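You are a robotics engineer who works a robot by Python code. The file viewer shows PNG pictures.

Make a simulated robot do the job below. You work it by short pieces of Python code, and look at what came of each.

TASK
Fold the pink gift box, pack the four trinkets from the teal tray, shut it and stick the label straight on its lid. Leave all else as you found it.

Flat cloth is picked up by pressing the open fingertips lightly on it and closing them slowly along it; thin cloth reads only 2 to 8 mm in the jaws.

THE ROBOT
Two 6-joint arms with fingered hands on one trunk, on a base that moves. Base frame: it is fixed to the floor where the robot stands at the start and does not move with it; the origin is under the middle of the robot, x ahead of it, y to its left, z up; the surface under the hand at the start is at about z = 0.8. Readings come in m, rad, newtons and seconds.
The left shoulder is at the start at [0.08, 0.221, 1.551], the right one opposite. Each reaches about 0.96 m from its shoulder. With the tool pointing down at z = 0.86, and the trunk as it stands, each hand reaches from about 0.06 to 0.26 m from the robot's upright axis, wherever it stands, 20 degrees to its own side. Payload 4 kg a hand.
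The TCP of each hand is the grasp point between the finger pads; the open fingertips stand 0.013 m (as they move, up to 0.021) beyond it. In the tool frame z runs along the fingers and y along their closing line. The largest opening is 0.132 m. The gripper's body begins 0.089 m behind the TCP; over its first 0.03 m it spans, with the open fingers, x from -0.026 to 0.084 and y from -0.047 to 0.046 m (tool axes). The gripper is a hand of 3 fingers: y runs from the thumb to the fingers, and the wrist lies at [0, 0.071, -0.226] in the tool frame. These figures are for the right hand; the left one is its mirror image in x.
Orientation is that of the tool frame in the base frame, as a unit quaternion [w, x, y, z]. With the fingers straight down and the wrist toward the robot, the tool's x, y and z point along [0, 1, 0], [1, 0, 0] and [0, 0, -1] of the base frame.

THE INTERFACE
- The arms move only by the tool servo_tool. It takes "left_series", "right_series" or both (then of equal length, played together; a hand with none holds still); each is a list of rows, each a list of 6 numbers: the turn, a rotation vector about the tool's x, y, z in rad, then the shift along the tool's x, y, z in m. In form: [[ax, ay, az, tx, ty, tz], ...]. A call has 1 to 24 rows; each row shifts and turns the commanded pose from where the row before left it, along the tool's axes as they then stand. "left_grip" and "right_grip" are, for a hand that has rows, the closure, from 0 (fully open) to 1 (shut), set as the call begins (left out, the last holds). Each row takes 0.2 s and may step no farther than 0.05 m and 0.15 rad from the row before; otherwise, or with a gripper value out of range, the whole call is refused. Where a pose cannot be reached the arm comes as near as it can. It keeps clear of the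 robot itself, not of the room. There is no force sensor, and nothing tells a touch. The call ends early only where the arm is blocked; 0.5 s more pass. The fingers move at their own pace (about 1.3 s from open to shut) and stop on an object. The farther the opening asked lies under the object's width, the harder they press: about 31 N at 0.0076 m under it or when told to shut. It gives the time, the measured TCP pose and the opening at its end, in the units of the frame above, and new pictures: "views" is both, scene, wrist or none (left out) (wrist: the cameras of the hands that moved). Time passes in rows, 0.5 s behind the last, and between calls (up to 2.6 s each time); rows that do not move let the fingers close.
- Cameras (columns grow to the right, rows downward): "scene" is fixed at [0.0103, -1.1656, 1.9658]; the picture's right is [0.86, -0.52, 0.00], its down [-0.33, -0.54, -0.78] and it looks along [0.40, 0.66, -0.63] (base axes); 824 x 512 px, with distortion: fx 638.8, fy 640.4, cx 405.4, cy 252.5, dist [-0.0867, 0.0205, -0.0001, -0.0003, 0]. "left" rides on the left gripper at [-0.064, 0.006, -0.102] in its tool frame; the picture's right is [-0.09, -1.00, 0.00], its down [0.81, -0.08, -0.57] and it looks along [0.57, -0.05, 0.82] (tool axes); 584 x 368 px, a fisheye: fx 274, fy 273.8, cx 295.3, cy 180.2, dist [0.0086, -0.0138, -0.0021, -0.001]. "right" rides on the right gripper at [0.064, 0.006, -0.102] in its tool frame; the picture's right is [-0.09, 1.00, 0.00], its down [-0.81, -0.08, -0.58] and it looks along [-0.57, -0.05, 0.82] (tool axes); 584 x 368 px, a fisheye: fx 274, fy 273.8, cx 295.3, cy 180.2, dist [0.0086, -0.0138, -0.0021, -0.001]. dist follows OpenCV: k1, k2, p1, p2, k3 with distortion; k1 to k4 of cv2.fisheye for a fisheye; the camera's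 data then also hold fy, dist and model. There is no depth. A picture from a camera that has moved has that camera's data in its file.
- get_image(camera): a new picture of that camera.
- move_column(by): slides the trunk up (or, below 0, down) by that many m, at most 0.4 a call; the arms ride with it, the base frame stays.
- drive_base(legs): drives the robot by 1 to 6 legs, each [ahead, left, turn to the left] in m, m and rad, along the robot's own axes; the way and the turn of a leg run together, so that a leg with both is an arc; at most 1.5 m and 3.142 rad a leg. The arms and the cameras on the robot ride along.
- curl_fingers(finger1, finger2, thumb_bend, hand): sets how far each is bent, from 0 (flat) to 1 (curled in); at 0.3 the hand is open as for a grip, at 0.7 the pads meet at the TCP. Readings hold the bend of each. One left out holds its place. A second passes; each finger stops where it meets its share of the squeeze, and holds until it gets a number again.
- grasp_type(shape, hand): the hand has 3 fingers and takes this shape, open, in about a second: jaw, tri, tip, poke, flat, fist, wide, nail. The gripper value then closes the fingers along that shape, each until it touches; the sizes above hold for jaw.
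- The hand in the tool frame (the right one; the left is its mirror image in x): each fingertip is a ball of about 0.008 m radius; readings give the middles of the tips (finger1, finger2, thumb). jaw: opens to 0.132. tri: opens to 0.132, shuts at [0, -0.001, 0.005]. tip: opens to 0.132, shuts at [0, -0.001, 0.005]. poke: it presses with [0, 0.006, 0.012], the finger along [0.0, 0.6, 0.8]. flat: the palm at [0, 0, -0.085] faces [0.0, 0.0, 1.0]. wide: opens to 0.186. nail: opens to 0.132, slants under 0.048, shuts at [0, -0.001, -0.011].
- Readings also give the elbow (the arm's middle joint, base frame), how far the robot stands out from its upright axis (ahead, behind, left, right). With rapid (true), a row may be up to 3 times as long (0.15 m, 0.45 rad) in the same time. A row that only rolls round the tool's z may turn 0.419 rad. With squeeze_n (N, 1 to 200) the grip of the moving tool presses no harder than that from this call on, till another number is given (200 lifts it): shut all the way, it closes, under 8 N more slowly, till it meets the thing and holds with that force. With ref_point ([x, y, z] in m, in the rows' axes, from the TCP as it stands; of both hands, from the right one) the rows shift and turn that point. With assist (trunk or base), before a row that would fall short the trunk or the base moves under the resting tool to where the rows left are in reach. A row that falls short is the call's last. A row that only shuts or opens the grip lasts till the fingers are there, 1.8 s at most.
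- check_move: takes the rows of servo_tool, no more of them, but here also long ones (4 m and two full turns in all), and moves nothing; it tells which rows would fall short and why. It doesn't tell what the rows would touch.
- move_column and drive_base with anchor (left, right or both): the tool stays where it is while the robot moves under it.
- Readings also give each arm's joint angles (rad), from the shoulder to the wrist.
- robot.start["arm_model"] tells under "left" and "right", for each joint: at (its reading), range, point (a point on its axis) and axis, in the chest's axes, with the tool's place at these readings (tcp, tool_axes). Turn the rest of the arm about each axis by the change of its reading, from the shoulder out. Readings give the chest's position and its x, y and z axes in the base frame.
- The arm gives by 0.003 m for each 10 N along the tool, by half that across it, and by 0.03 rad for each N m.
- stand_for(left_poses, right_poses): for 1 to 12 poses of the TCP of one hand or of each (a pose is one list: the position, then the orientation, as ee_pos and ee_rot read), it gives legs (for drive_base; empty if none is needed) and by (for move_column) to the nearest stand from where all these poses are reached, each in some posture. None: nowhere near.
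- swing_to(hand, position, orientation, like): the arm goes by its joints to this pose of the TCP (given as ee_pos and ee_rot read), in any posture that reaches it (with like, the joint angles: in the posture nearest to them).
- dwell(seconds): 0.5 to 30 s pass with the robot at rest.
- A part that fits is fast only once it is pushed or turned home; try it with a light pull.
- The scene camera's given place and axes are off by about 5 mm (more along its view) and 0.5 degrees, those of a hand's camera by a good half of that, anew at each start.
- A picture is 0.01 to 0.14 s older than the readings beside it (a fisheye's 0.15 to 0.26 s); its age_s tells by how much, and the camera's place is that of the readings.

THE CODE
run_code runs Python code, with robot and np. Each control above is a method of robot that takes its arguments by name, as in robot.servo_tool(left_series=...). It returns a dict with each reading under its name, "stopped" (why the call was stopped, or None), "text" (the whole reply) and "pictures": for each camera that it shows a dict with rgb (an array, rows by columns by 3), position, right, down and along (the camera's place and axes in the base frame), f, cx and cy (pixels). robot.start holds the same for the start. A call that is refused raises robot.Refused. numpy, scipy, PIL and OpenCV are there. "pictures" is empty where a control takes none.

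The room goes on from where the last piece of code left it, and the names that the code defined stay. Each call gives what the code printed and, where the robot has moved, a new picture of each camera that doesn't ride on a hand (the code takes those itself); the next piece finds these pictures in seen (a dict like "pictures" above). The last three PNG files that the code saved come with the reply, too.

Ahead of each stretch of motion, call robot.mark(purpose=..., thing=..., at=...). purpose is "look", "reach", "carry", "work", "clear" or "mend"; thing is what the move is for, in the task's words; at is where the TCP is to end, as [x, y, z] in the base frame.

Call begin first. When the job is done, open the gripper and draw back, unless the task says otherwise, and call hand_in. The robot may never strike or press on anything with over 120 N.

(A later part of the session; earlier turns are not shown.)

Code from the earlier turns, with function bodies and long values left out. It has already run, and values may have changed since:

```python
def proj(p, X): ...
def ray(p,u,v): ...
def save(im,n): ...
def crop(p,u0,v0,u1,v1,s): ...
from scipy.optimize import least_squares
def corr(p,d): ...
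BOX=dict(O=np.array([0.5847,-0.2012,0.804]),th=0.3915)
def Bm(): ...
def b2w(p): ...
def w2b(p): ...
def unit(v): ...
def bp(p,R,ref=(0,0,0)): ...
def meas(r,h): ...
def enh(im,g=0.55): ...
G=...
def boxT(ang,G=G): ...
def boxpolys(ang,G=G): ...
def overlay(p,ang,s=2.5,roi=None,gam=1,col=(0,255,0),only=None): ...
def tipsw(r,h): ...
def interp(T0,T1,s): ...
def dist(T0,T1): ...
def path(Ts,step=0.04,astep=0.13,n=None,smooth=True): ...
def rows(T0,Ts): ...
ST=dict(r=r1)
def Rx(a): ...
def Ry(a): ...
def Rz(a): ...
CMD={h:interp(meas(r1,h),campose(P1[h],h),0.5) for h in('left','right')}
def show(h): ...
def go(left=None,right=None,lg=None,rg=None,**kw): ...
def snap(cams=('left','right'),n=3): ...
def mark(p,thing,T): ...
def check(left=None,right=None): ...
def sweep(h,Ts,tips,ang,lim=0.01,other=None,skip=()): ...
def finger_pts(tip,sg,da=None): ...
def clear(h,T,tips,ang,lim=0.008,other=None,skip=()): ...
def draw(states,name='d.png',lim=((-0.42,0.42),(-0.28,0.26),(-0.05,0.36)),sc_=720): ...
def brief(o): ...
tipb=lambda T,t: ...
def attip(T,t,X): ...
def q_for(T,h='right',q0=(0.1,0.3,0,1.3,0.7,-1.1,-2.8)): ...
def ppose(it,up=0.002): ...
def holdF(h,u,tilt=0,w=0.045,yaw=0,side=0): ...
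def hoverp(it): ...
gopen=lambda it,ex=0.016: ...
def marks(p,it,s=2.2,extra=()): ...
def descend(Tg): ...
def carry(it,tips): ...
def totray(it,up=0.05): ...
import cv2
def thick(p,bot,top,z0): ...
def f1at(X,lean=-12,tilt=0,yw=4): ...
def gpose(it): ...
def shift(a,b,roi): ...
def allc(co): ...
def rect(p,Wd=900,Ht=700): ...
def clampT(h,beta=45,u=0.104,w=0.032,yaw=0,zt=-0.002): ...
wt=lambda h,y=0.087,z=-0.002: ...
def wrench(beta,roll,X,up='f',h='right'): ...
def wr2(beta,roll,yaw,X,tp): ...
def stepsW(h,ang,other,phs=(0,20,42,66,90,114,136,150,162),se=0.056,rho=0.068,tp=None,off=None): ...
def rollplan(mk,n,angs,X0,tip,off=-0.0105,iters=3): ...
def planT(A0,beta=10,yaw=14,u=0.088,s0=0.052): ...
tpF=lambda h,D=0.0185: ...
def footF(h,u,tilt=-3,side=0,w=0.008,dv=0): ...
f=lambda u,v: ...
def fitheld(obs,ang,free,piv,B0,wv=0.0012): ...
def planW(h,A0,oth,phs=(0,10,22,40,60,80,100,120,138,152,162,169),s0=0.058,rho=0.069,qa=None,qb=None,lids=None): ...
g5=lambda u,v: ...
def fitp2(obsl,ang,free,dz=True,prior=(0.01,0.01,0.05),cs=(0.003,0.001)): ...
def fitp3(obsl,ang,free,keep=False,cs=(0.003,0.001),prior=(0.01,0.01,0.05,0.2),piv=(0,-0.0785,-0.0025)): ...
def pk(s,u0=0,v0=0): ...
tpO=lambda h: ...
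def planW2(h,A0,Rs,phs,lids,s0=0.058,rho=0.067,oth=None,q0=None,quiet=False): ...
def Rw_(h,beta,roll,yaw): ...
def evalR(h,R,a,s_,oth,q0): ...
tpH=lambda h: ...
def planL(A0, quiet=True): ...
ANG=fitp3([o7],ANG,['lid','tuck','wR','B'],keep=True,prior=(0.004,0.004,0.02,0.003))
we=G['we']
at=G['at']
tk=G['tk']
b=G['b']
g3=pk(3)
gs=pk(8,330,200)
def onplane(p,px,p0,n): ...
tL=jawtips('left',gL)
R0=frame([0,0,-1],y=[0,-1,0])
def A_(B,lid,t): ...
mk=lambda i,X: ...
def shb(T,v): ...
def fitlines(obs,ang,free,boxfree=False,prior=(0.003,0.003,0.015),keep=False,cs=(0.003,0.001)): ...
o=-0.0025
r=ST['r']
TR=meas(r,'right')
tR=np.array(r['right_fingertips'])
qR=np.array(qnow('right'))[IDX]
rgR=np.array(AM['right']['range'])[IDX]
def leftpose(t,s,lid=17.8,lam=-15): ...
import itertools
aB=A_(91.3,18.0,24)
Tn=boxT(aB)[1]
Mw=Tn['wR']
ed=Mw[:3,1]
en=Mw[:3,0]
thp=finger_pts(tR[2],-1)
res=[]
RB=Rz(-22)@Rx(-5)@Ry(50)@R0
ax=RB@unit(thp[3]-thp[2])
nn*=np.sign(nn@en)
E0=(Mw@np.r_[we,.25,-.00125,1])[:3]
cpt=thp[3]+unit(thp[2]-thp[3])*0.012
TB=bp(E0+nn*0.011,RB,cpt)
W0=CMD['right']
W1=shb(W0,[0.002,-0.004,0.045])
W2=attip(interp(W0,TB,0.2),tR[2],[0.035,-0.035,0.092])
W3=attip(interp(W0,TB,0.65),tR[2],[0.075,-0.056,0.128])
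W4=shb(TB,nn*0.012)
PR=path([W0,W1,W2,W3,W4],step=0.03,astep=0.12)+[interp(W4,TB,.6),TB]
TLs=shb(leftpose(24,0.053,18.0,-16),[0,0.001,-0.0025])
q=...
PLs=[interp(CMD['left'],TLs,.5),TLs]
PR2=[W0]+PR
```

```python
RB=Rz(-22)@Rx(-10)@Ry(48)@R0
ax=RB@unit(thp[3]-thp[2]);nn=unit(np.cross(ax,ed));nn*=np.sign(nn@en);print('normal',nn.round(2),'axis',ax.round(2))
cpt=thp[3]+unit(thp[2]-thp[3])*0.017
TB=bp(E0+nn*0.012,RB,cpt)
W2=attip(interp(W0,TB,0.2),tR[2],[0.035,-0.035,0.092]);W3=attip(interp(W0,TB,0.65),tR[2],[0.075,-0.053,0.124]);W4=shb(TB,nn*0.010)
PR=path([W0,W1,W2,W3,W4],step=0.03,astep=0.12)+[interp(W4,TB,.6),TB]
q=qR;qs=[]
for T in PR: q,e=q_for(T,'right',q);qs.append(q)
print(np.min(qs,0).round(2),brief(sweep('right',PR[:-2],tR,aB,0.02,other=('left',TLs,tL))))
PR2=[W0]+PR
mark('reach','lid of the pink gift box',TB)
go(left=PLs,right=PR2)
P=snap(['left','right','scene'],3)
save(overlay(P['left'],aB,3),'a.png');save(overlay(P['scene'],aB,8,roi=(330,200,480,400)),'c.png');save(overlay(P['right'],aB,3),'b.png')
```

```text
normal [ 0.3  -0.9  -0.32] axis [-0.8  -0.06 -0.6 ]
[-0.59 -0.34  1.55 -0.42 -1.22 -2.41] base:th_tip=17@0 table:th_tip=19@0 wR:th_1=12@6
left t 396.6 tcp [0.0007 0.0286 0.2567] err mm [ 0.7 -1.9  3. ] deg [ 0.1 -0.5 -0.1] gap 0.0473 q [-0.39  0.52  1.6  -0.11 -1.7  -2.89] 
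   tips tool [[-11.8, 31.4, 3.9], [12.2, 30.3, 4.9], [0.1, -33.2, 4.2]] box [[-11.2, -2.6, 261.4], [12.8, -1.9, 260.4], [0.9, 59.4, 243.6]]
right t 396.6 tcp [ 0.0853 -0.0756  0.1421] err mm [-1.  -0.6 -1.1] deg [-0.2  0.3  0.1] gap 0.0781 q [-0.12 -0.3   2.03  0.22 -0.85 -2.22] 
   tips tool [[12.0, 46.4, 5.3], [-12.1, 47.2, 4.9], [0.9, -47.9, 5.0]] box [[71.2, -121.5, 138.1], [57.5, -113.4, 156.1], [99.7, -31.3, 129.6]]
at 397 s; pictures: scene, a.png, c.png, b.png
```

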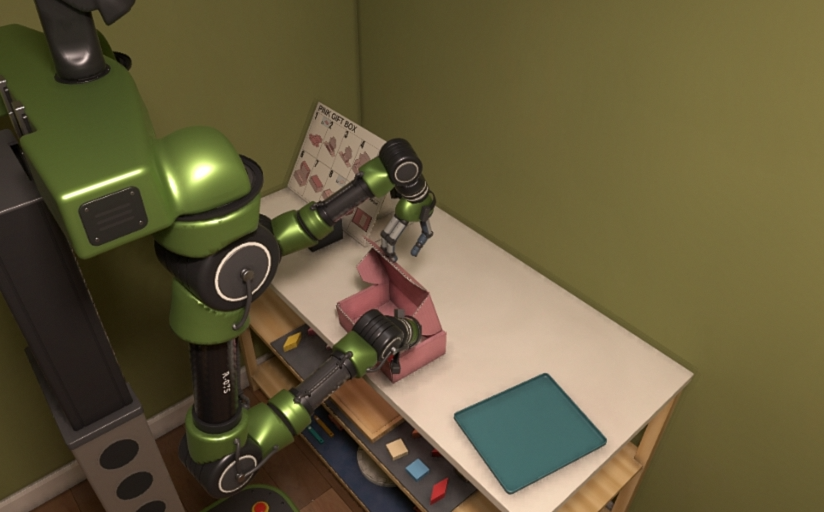

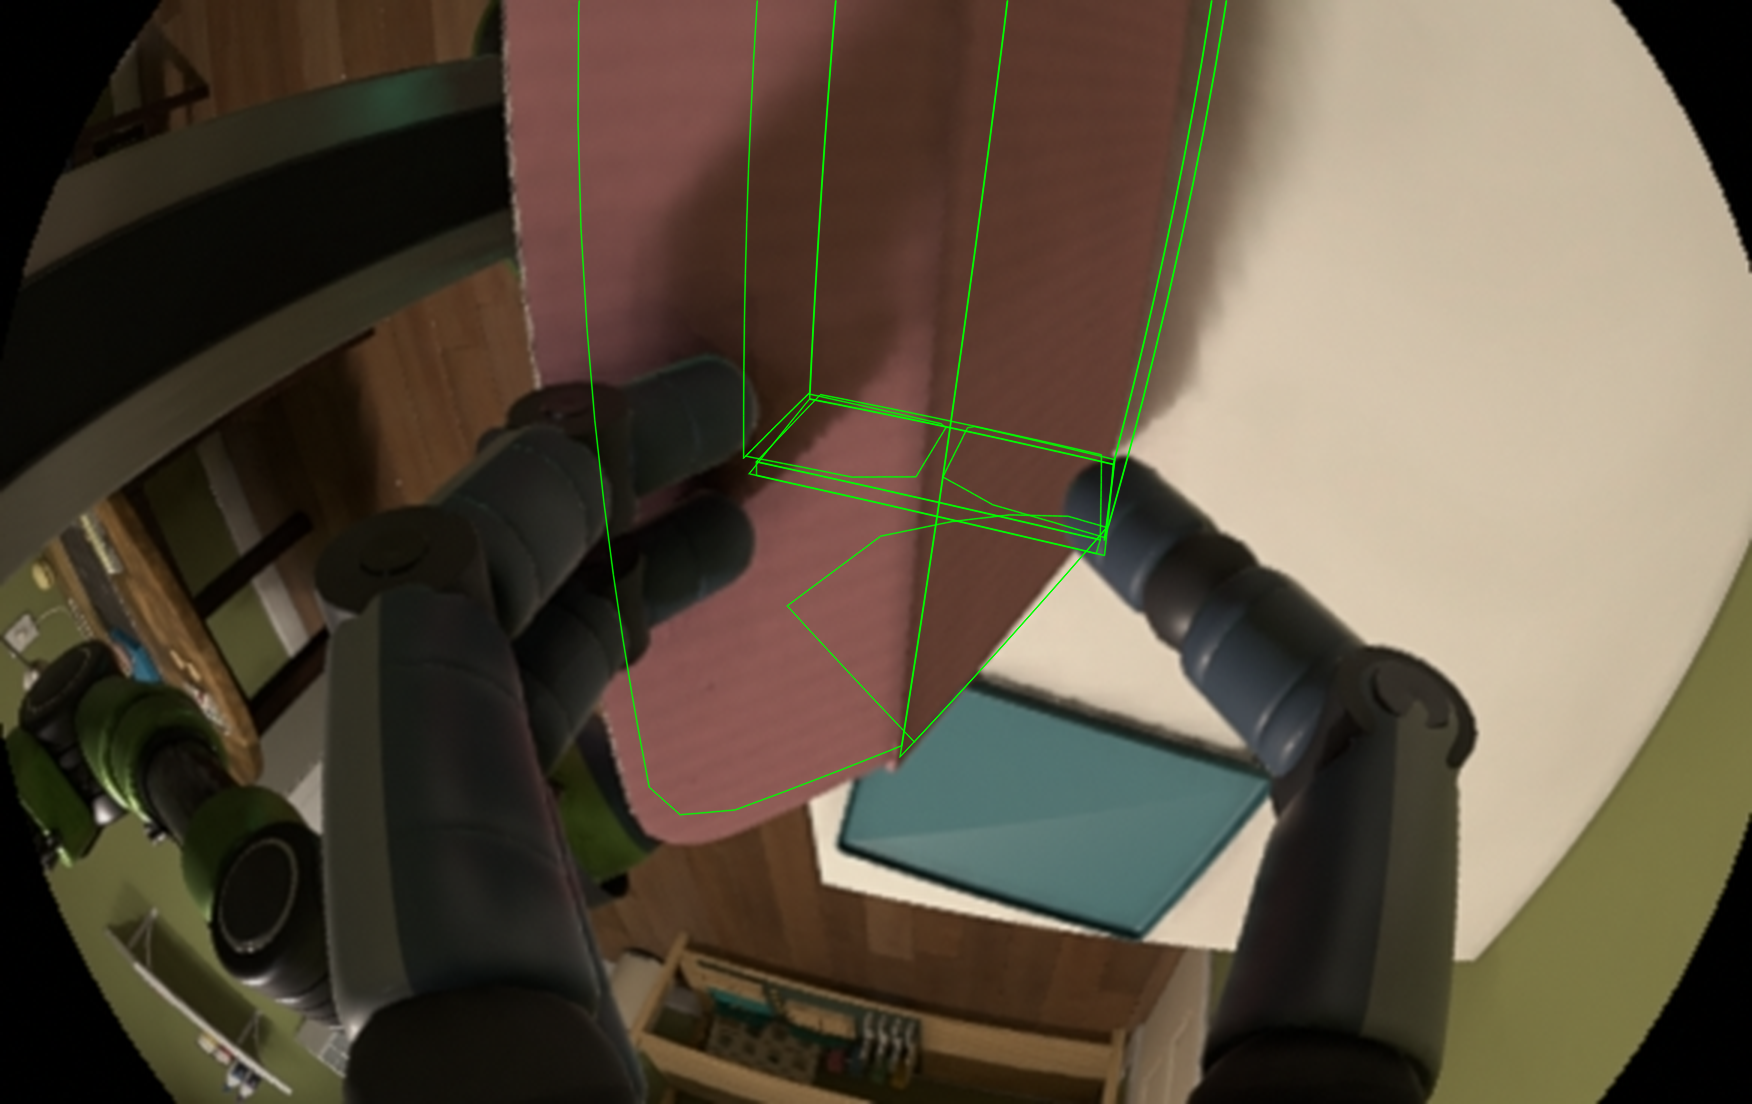

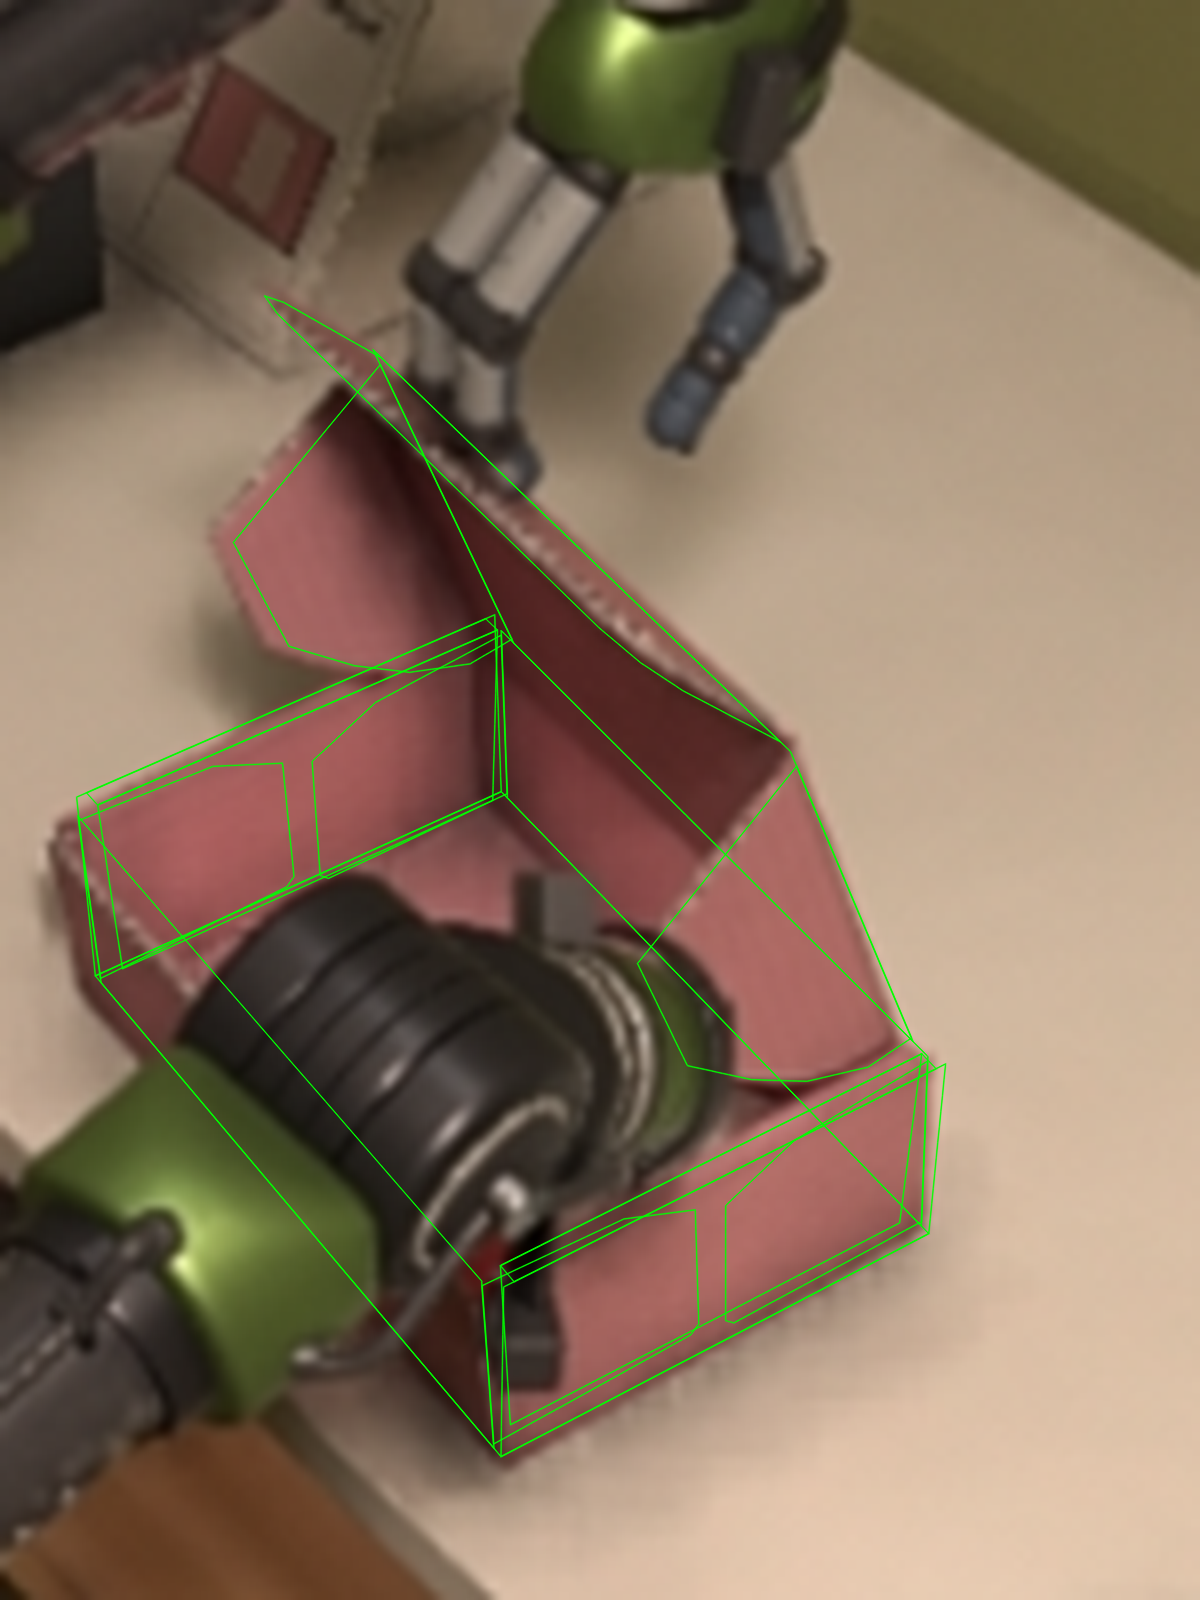

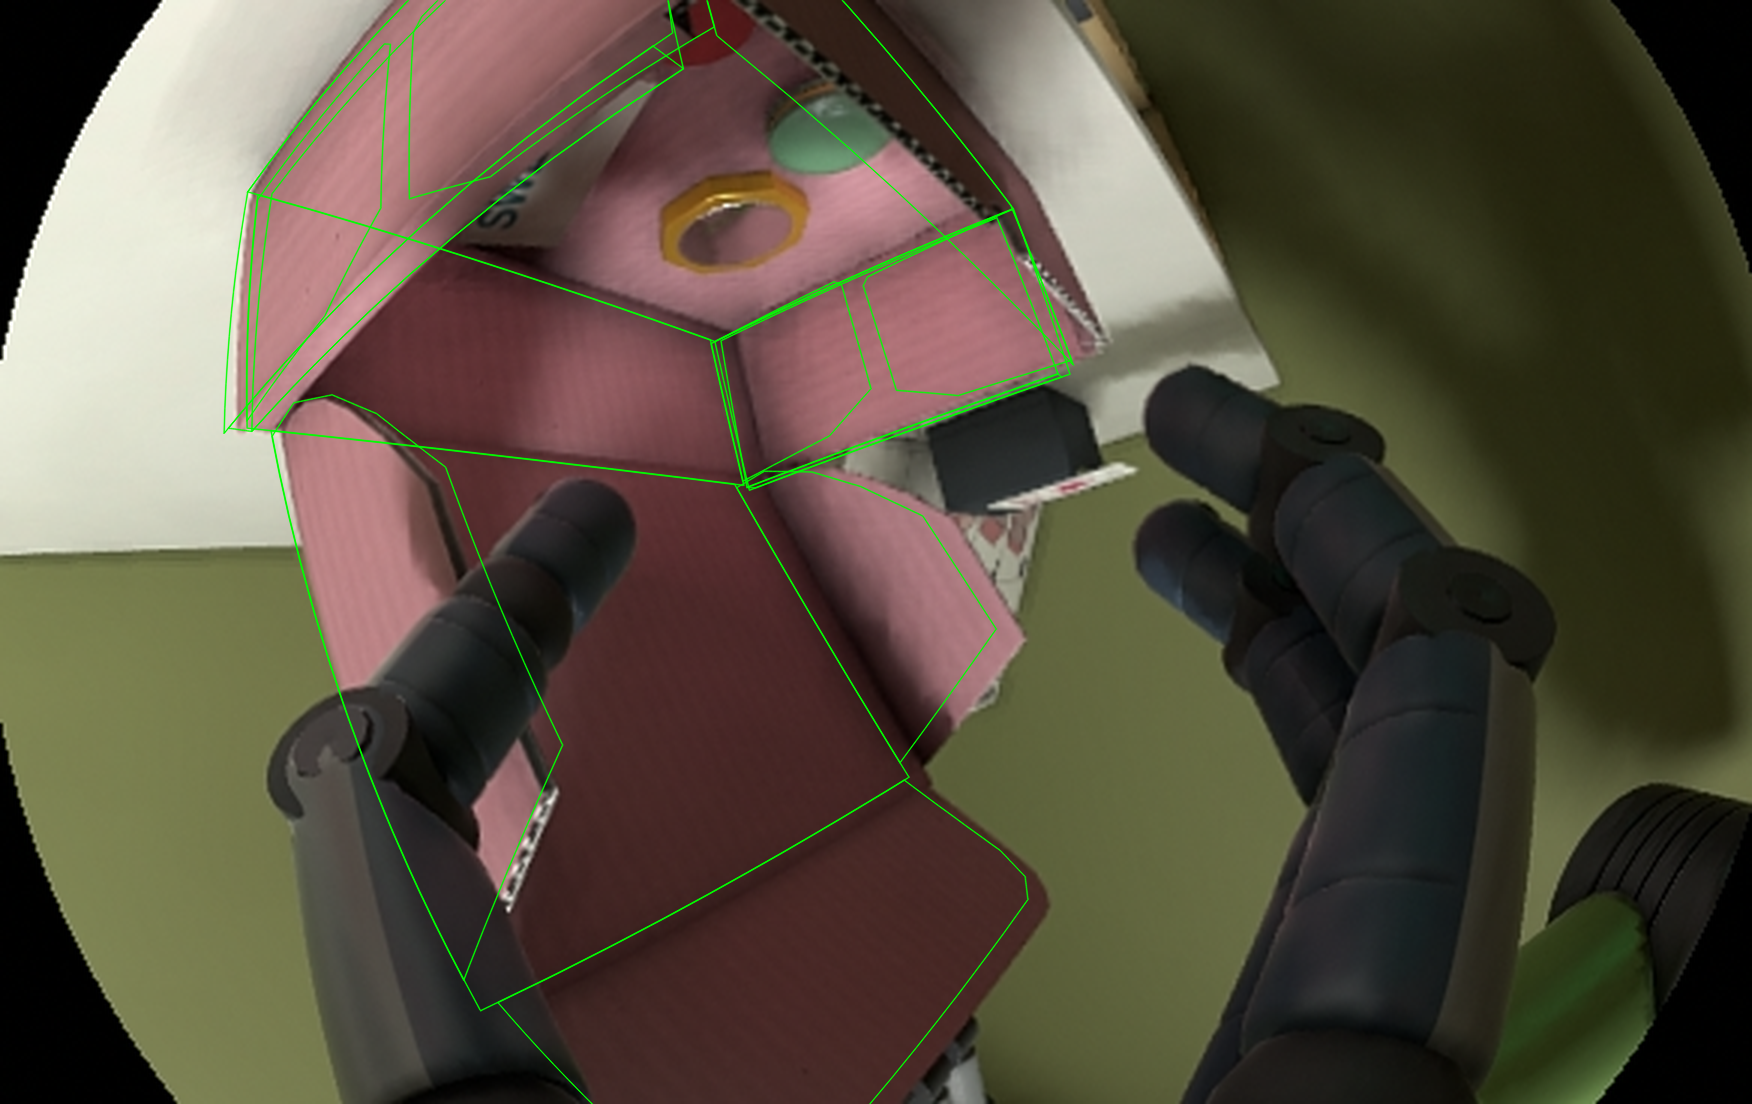

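```python
def fitL(obs,ang,free,prior=(0.01,0.01,0.08,0.1),keep=False,cs=(0.003,0.001),piv=(0,-0.0785,-0.0025)):
    ang=dict(ang);a0_=dict(ang);O0=BOX['O'].copy();t0=BOX['th'];nf=len(free);pics=[];piv=np.array(piv)
    for o_ in obs:
        if not any(o_[0] is p for p in pics): pics.append(o_[0])
    def rs(x):
        BOX['O']=O0+[x[0],x[1],0];BOX['th']=t0+x[2];Rt_=Rx(np.degrees(x[3]))
        ang.update({k:a0_.get(k,0)+x[4+j] for j,k in enumerate(free)});Tn=boxT(ang)[1];out=[];pri=list(x[:4]/prior)+[x[4+j]/(3 if k in('B','F') else 40) for j,k in enumerate(free)]
        pc=[]
        for k,p in enumerate(pics):
            v=x[4+nf+6*k:10+nf+6*k];pc.append(corr(p,v));pri+=list(v[:3]/cs[0])+list(v[3:]/cs[1])
        e=[]
        for p,n,A,B_,px in obs:
            p=pc[[p is q for q in pics].index(True)];W=lambda q:b2w(piv+Rt_@((Tn[n]@np.r_[q[0],q[1],q[2] if len(q)>2 else 0,1])[:3]-piv))
            if B_ is None: dd=proj(p,W(A))-px;out+=list(dd);e.append(np.hypot(*dd))
            else:
                nn=unit(np.cross(W(A)-p['position'],W(B_)-p['position']));dd=unit(ray(p,*px))@nn*p['f'];out.append(dd);e.append(dd)
        rs.e=np.array(e);return np.r_[out,pri]
    so=least_squares(rs,np.zeros(4+nf+6*len(pics)),x_scale='jac',loss='soft_l1');rs(so.x)
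    fitL.tip=np.degrees(so.x[3]);fitL.piv=piv
    print('O',BOX['O'].round(4),'moved',((BOX['O']-O0)@Bm()*1000).round(1),'th %.2f'%np.degrees(BOX['th']),'tip %.1f'%fitL.tip,{k:round(float(ang[k]),1) for k in free},'res',rs.e.round(1))
    r=ST['r'];Tn=boxT(ang)[1]
    for h,n in(('left','tuck'),('left','lid'),('right','wR')):
        X=(w2b(tipsw(r,h))-piv)@Rx(fitL.tip)+piv;print(h,n,((np.c_[X,np.ones(3)]@np.linalg.inv(Tn[n]).T)[:,:3]-([0,.3,0] if h=='left' else [we,0,0])).round(4).tolist())
    if not keep: BOX.update(O=O0,th=t0)
    return ang
pl,pr,ps=P['left'],P['right'],P['scene'];t_=b+G['H']
obs=[(pr,'lid',(-.107,.30),None,g3(932,786)),(pr,'wL',(-we,.2695),None,g3(1026,637)),(pr,'wR',(we,.2695,-.001),None,g3(556,790)),(pr,'wR',(we,.2165,-.001),None,g3(437,484)),(pr,'lid',(-.107,.1515),None,g3(770,468)),(pr,'base',(-.1125,b,0),None,g3(735,330)),(pr,'F',(-G['ae'],-t_,-.001),None,g3(1108,341)),(pr,'base',(-.118,-b-.0025,-.0025),None,g3(1027,183)),(pr,'base',(.1205,b,-.0025),None,g3(250,190)),(pr,'oR',(G['s1'],b,o),None,g3(238,430)),(pr,'tuck',(-.1,tk),(.1,tk),g3(960,1030)),
(pl,'lid',(.107,.30,o),None,g3(895,772)),(pl,'tuck',(-.1,tk,o),(.1,tk,o),g3(507,100)),(pl,'tuck',(-.1,tk,o),(.1,tk,o),g3(537,380)),(pl,'tuck',(-.1,tk,o),(.1,tk,o),g3(612,740)),(pl,'lid',(-.1,.3,o),(.1,.3,o),g3(960,100)),(pl,'lid',(-.1,.3,o),(.1,.3,o),g3(925,500)),(pl,'lid',(.107,.16,o),(.107,.3,o),g3(1040,592)),(pl,'tuck',(at,.3,o),(at,.35,o),g3(780,812)),
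(ps,'lid',(.107,.30,o),None,gs(797,738)),(ps,'wL',(-we,.2695,-.001),None,gs(213,535)),(ps,'base',(.1205,-b-.001,-.0025),None,gs(508,1468)),(ps,'base',(.1205,b+.001,-.0025),None,gs(930,1222)),(ps,'base',(-.118,-b-.0025,-.0025),None,gs(88,1000))]
a=fitL(obs,aB,['B','lid','tuck','wR','wL','F'],keep=True)
```

```text
O [ 0.5688 -0.2059  0.8059] moved [-1.2 -5.2  0. ] th 4.00 tip 1.6 {'B': 94.7, 'lid': 10.2, 'tuck': 26.1, 'wR': 82.9, 'wL': 94.0, 'F': 85.6} res [ 2.5  0.2  0.7  0.6  2.2  2.2  0.2  3.   1.7  2.  -0.5  0.7  0.4 -0.1 -0.3 -0.2 -0.3  0.3 -0.1  1.6  0.2  0.7  0.6  1.8]
left tuck [[-0.0102, 0.0461, -0.0103], [0.0139, 0.0454, -0.0095], [0.0042, -0.0087, -0.0434]]
left lid [[-0.0102, 0.0459, 0.0111], [0.0139, 0.045, 0.0115], [0.0042, 0.0113, -0.0428]]
right wR [[0.0914, 0.2624, 0.0589], [0.0764, 0.2772, 0.0705], [0.013, 0.2289, 0.0171]]
at 397 s; pictures: none, as the robot has not moved
```

```python
a=fitL(obs,{**aB,'wR':88,'wL':90},['lid','tuck','wR','wL','F'],keep=True)
def overlayT(p,ang,tip,s=3,roi=None,gam=1,piv=(0,-0.0785,-0.0025)):
    h,w=p['rgb'].shape[:2];roi=roi or (0,0,w,h);im=crop(p,*roi,s);piv=np.array(piv)
    if gam!=1: im=enh(im,gam)
    for n,V in boxpolys(ang).items():
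        if n[0]=='e': continue
        V=(V-piv)@Rx(tip).T+piv
        for i in range(len(V)):
            m=proj(p,b2w(np.linspace(V[i],V[(i+1)%len(V)],12)))
            if (m<-9e3).any(): continue
            cv2.polylines(im,[(((m-roi[:2]+0.5)*s-0.5)*8).astype(np.int32)],False,(0,255,0),1,cv2.LINE_AA,3)
    return im
save(overlayT(pr,a,fitL.tip),'b.png');save(overlayT(ps,a,fitL.tip,8,(330,200,480,400)),'c.png')
```

```text
O [ 0.5667 -0.206   0.8059] moved [-0.1 -2.1  0. ] th 3.92 tip 1.9 {'lid': 14.1, 'tuck': 24.9, 'wR': 83.3, 'wL': 92.3, 'F': 87.1} res [ 2.   0.4  0.2  0.6  3.8  1.5  0.3  4.3  2.8  1.1 -0.1  0.4  0.4 -0.1 -0.4 -0.2 -0.5  1.1 -0.   1.8  0.4  1.   0.6  2. ]
left tuck [[-0.0101, 0.0459, -0.0095], [0.014, 0.0452, -0.0088], [0.0042, -0.0087, -0.0432]]
left lid [[-0.0101, 0.0457, 0.0106], [0.014, 0.0447, 0.011], [0.0042, 0.0103, -0.0429]]
right wR [[0.0924, 0.264, 0.0574], [0.0774, 0.2787, 0.0692], [0.014, 0.2295, 0.0165]]
at 397 s; pictures: b.png, c.png
```

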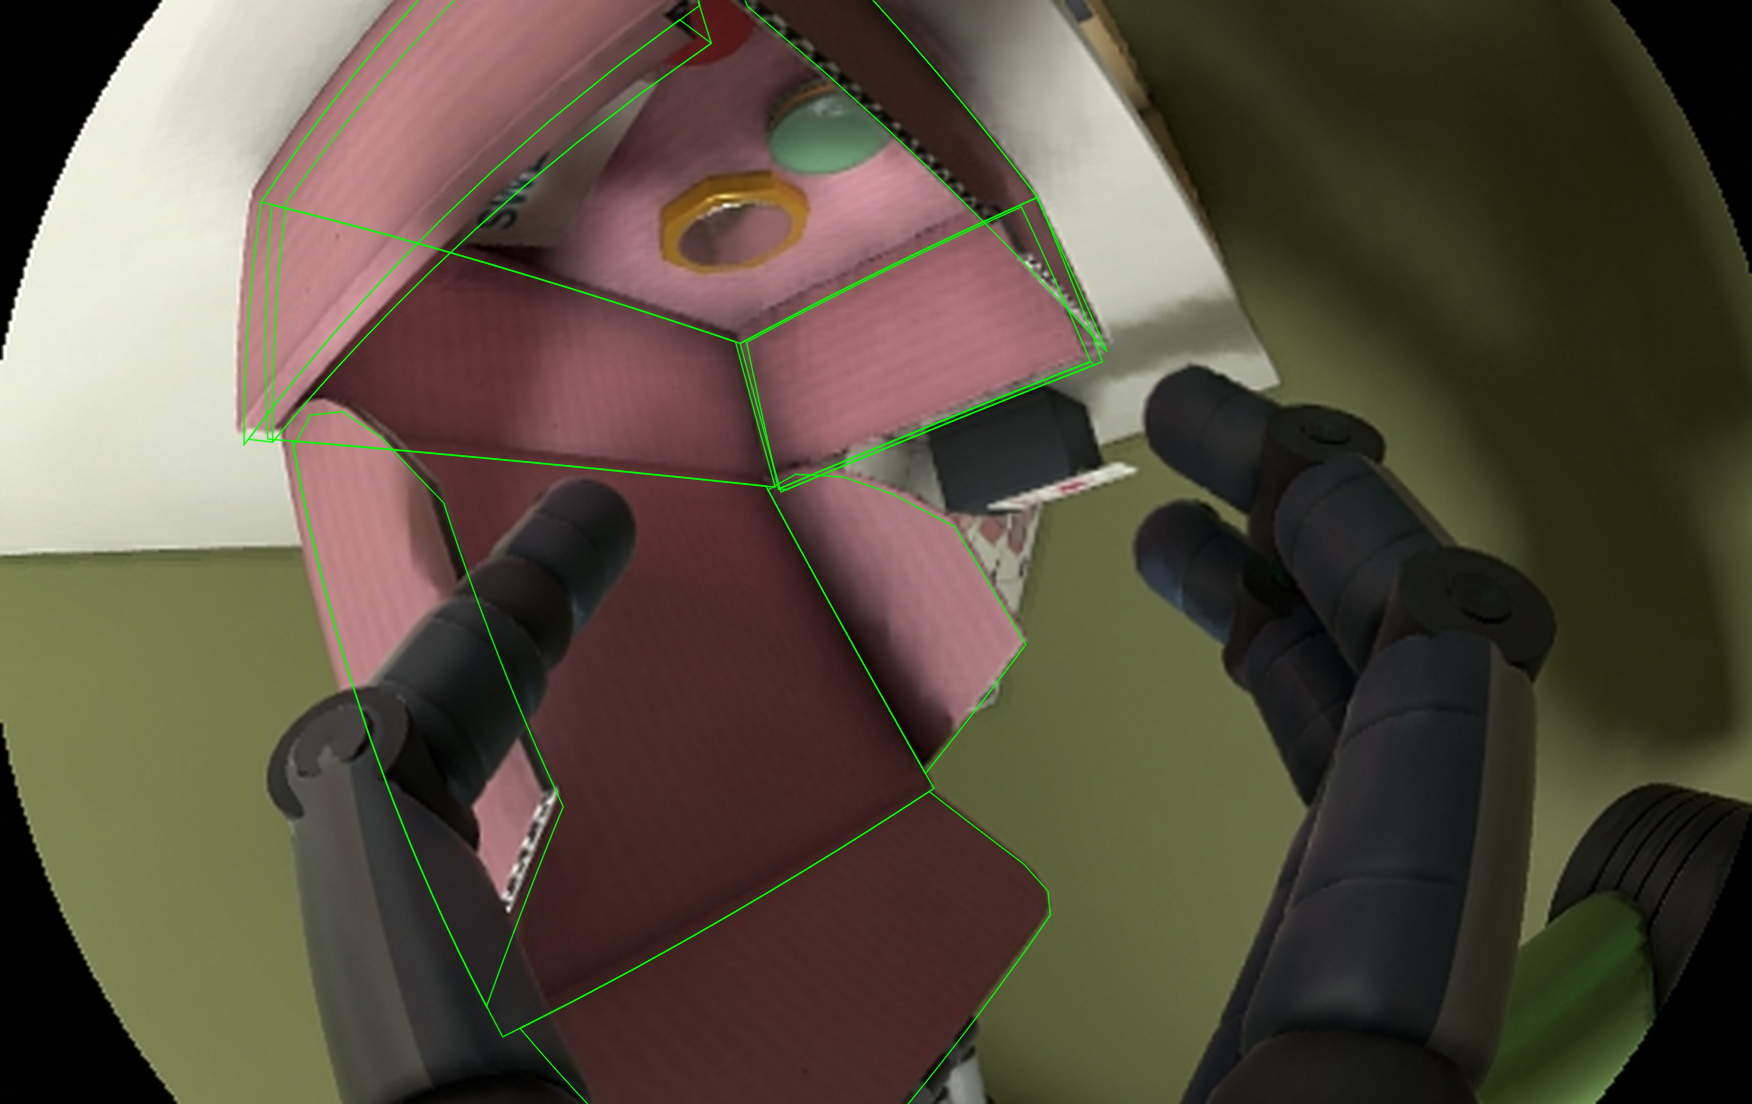

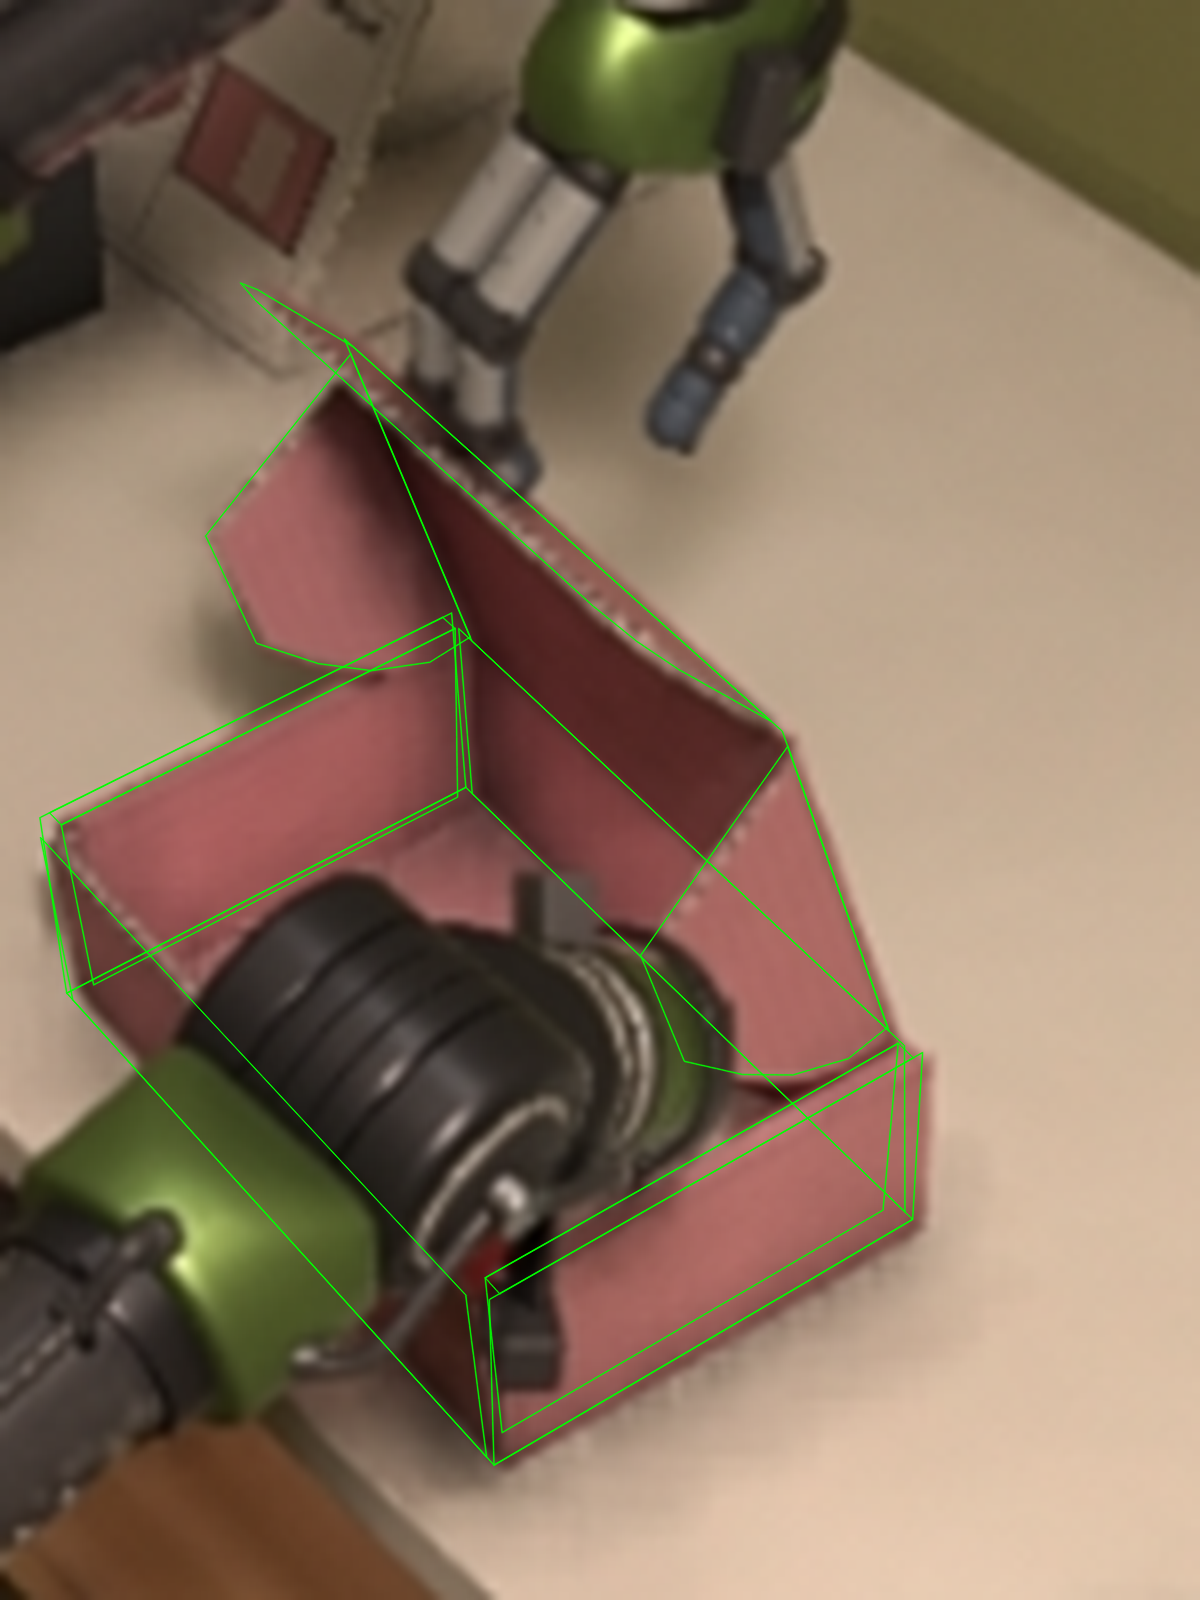

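```python
BOX['O'][:2]=[0.5678,-0.206];BOX['th']=np.radians(3.95);ANG.update(wR=85,wL=90,F=87)
from scipy.optimize import brentq
r=ST['r'];TRm=meas(r,'right');tR=np.array(r['right_fingertips']);thp=finger_pts(tR[2],-1)
A0=w2b(TRm[:3,:3]@thp[3]+TRm[:3,3]);A1=w2b(TRm[:3,:3]@thp[2]+TRm[:3,3])
def gapB(B,lid):
    M=boxT(A_(B,lid,30))[1]['wR'];E=(M@np.r_[we,.25,-.00125,1])[:3];n=unit(np.cross(A1-A0,M[:3,1]));n*=np.sign(n@M[:3,0]);return (A0-E)@n-0.009
lidB=lambda B:brentq(lambda l:gapB(B,l),5,40)
print([(B,round(lidB(B),1)) for B in(91.3,88,85)])
key=[(91.3,25),(91,33),(89.5,41),(87.5,49),(86,57),(85,65),(85,72)]
angs=[A_(B,lidB(B),t) for B,t in key]
fm=np.array(r['left_fingertips'])[:2].mean(0);tL=np.array(r['left_fingertips'])
mk=lambda i,X:bp(X,Rx(-16)@R0,fm)
Ts,uv=rollplan(mk,'tuck',angs,(0.002,0.3+0.0455),fm)
print('now',tipb(meas(r,'left'),fm).round(4))
for T,a,u_ in zip(Ts,angs,uv):
    th=np.linalg.inv(boxT(a)[1]['lid'])@np.r_[tipb(T,tL[2]),1]
    print(a['B'],round(a['lid'],1),a['tuck'],'s %.4f'%(u_[1]-.3),'f',tipb(T,fm).round(4),'th(lid)',(th[1:3]-[.3,0]).round(4),brief(clear('left',T,tL,a,0.012,other=('right',TRm,tR))),'|',brief(clear('right',TRm,tR,a,0.02)))
```

```text
[(91.3, 18.9), (88, 24.4), (85, 29.3)]
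now [0.0018 0.0039 0.2609]
91.3 18.9 25 s 0.0455 f [ 0.002  -0.0005  0.2531] th(lid) [ 0.008  -0.0421] tuck:f2_tip=2@None | wR:th_2=0@None
91 19.4 33 s 0.0444 f [ 0.002  -0.0051  0.2482] th(lid) [ 0.0051 -0.0363] tuck:f2_tip=2@None | wR:th_2=0@None
89.5 21.9 41 s 0.0431 f [ 0.002  -0.0097  0.2417] th(lid) [ 0.0006 -0.0306] tuck:f2_tip=2@None | wR:th_2=0@None
87.5 25.3 49 s 0.0418 f [ 0.002  -0.0133  0.2341] th(lid) [-0.0046 -0.0254] tuck:f2_tip=2@None | wR:th_2=0@None
86 27.7 57 s 0.0405 f [ 0.002  -0.0155  0.2269] th(lid) [-0.0099 -0.0211] tuck:f2_tip=2@None | wR:th_2=0@None
85 29.3 65 s 0.0393 f [ 0.002  -0.0166  0.2202] th(lid) [-0.0151 -0.0178] lid:th_tip=10@None tuck:f2_tip=2@None | wR:th_2=0@None
85 29.3 72 s 0.0384 f [ 0.002  -0.0166  0.2155] th(lid) [-0.0194 -0.0157] lid:th_tip=8@None tuck:f2_tip=2@None | wR:th_2=0@None
at 397 s; pictures: none, as the robot has not moved
```

```python
offL=[-0.0005,0.0015,-0.003]
Pc=[shb(T,offL) for T in Ts]
Pc[0]=interp(CMD['left'],Pc[0],1.0)
mark('work','tuck flap of the pink gift box',Pc[-1])
go(left=Pc)
P=snap(['left','right','scene'],3);a=angs[-1]
save(overlayT(P['left'],a,0),'a.png');save(overlayT(P['scene'],a,0,8,(330,200,480,400)),'c.png');save(overlayT(P['right'],a,0),'b.png')
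show('right')
```

```text
left t 398.7 tcp [0.0014 0.014  0.2106] err mm [ 0.1 -1.7  2.4] deg [-0.2 -0.4 -0.1] gap 0.0479 q [-0.4   0.42  1.61 -0.13 -1.63 -2.84] 
   tips tool [[-11.8, 31.4, 3.9], [12.0, 33.2, 4.5], [0.1, -33.2, 4.2]] box [[-10.5, -17.2, 215.5], [13.3, -19.1, 215.6], [1.6, 44.8, 197.3]]
right t 398.7 tcp [ 0.0842 -0.0711  0.1441] err mm [-0.6  0.6  0.9] deg [-0.1  0.3 -0.1] gap 0.0759 q [-0.12 -0.29  2.03  0.22 -0.85 -2.22] 
   tips tool [[12.0, 46.4, 5.3], [-12.1, 47.2, 4.9], [0.3, -47.4, 4.6]] box [[68.4, -116.4, 140.1], [55.0, -107.8, 158.2], [100.0, -27.7, 132.4]]
at 399 s; pictures: scene, a.png, c.png, b.png
```

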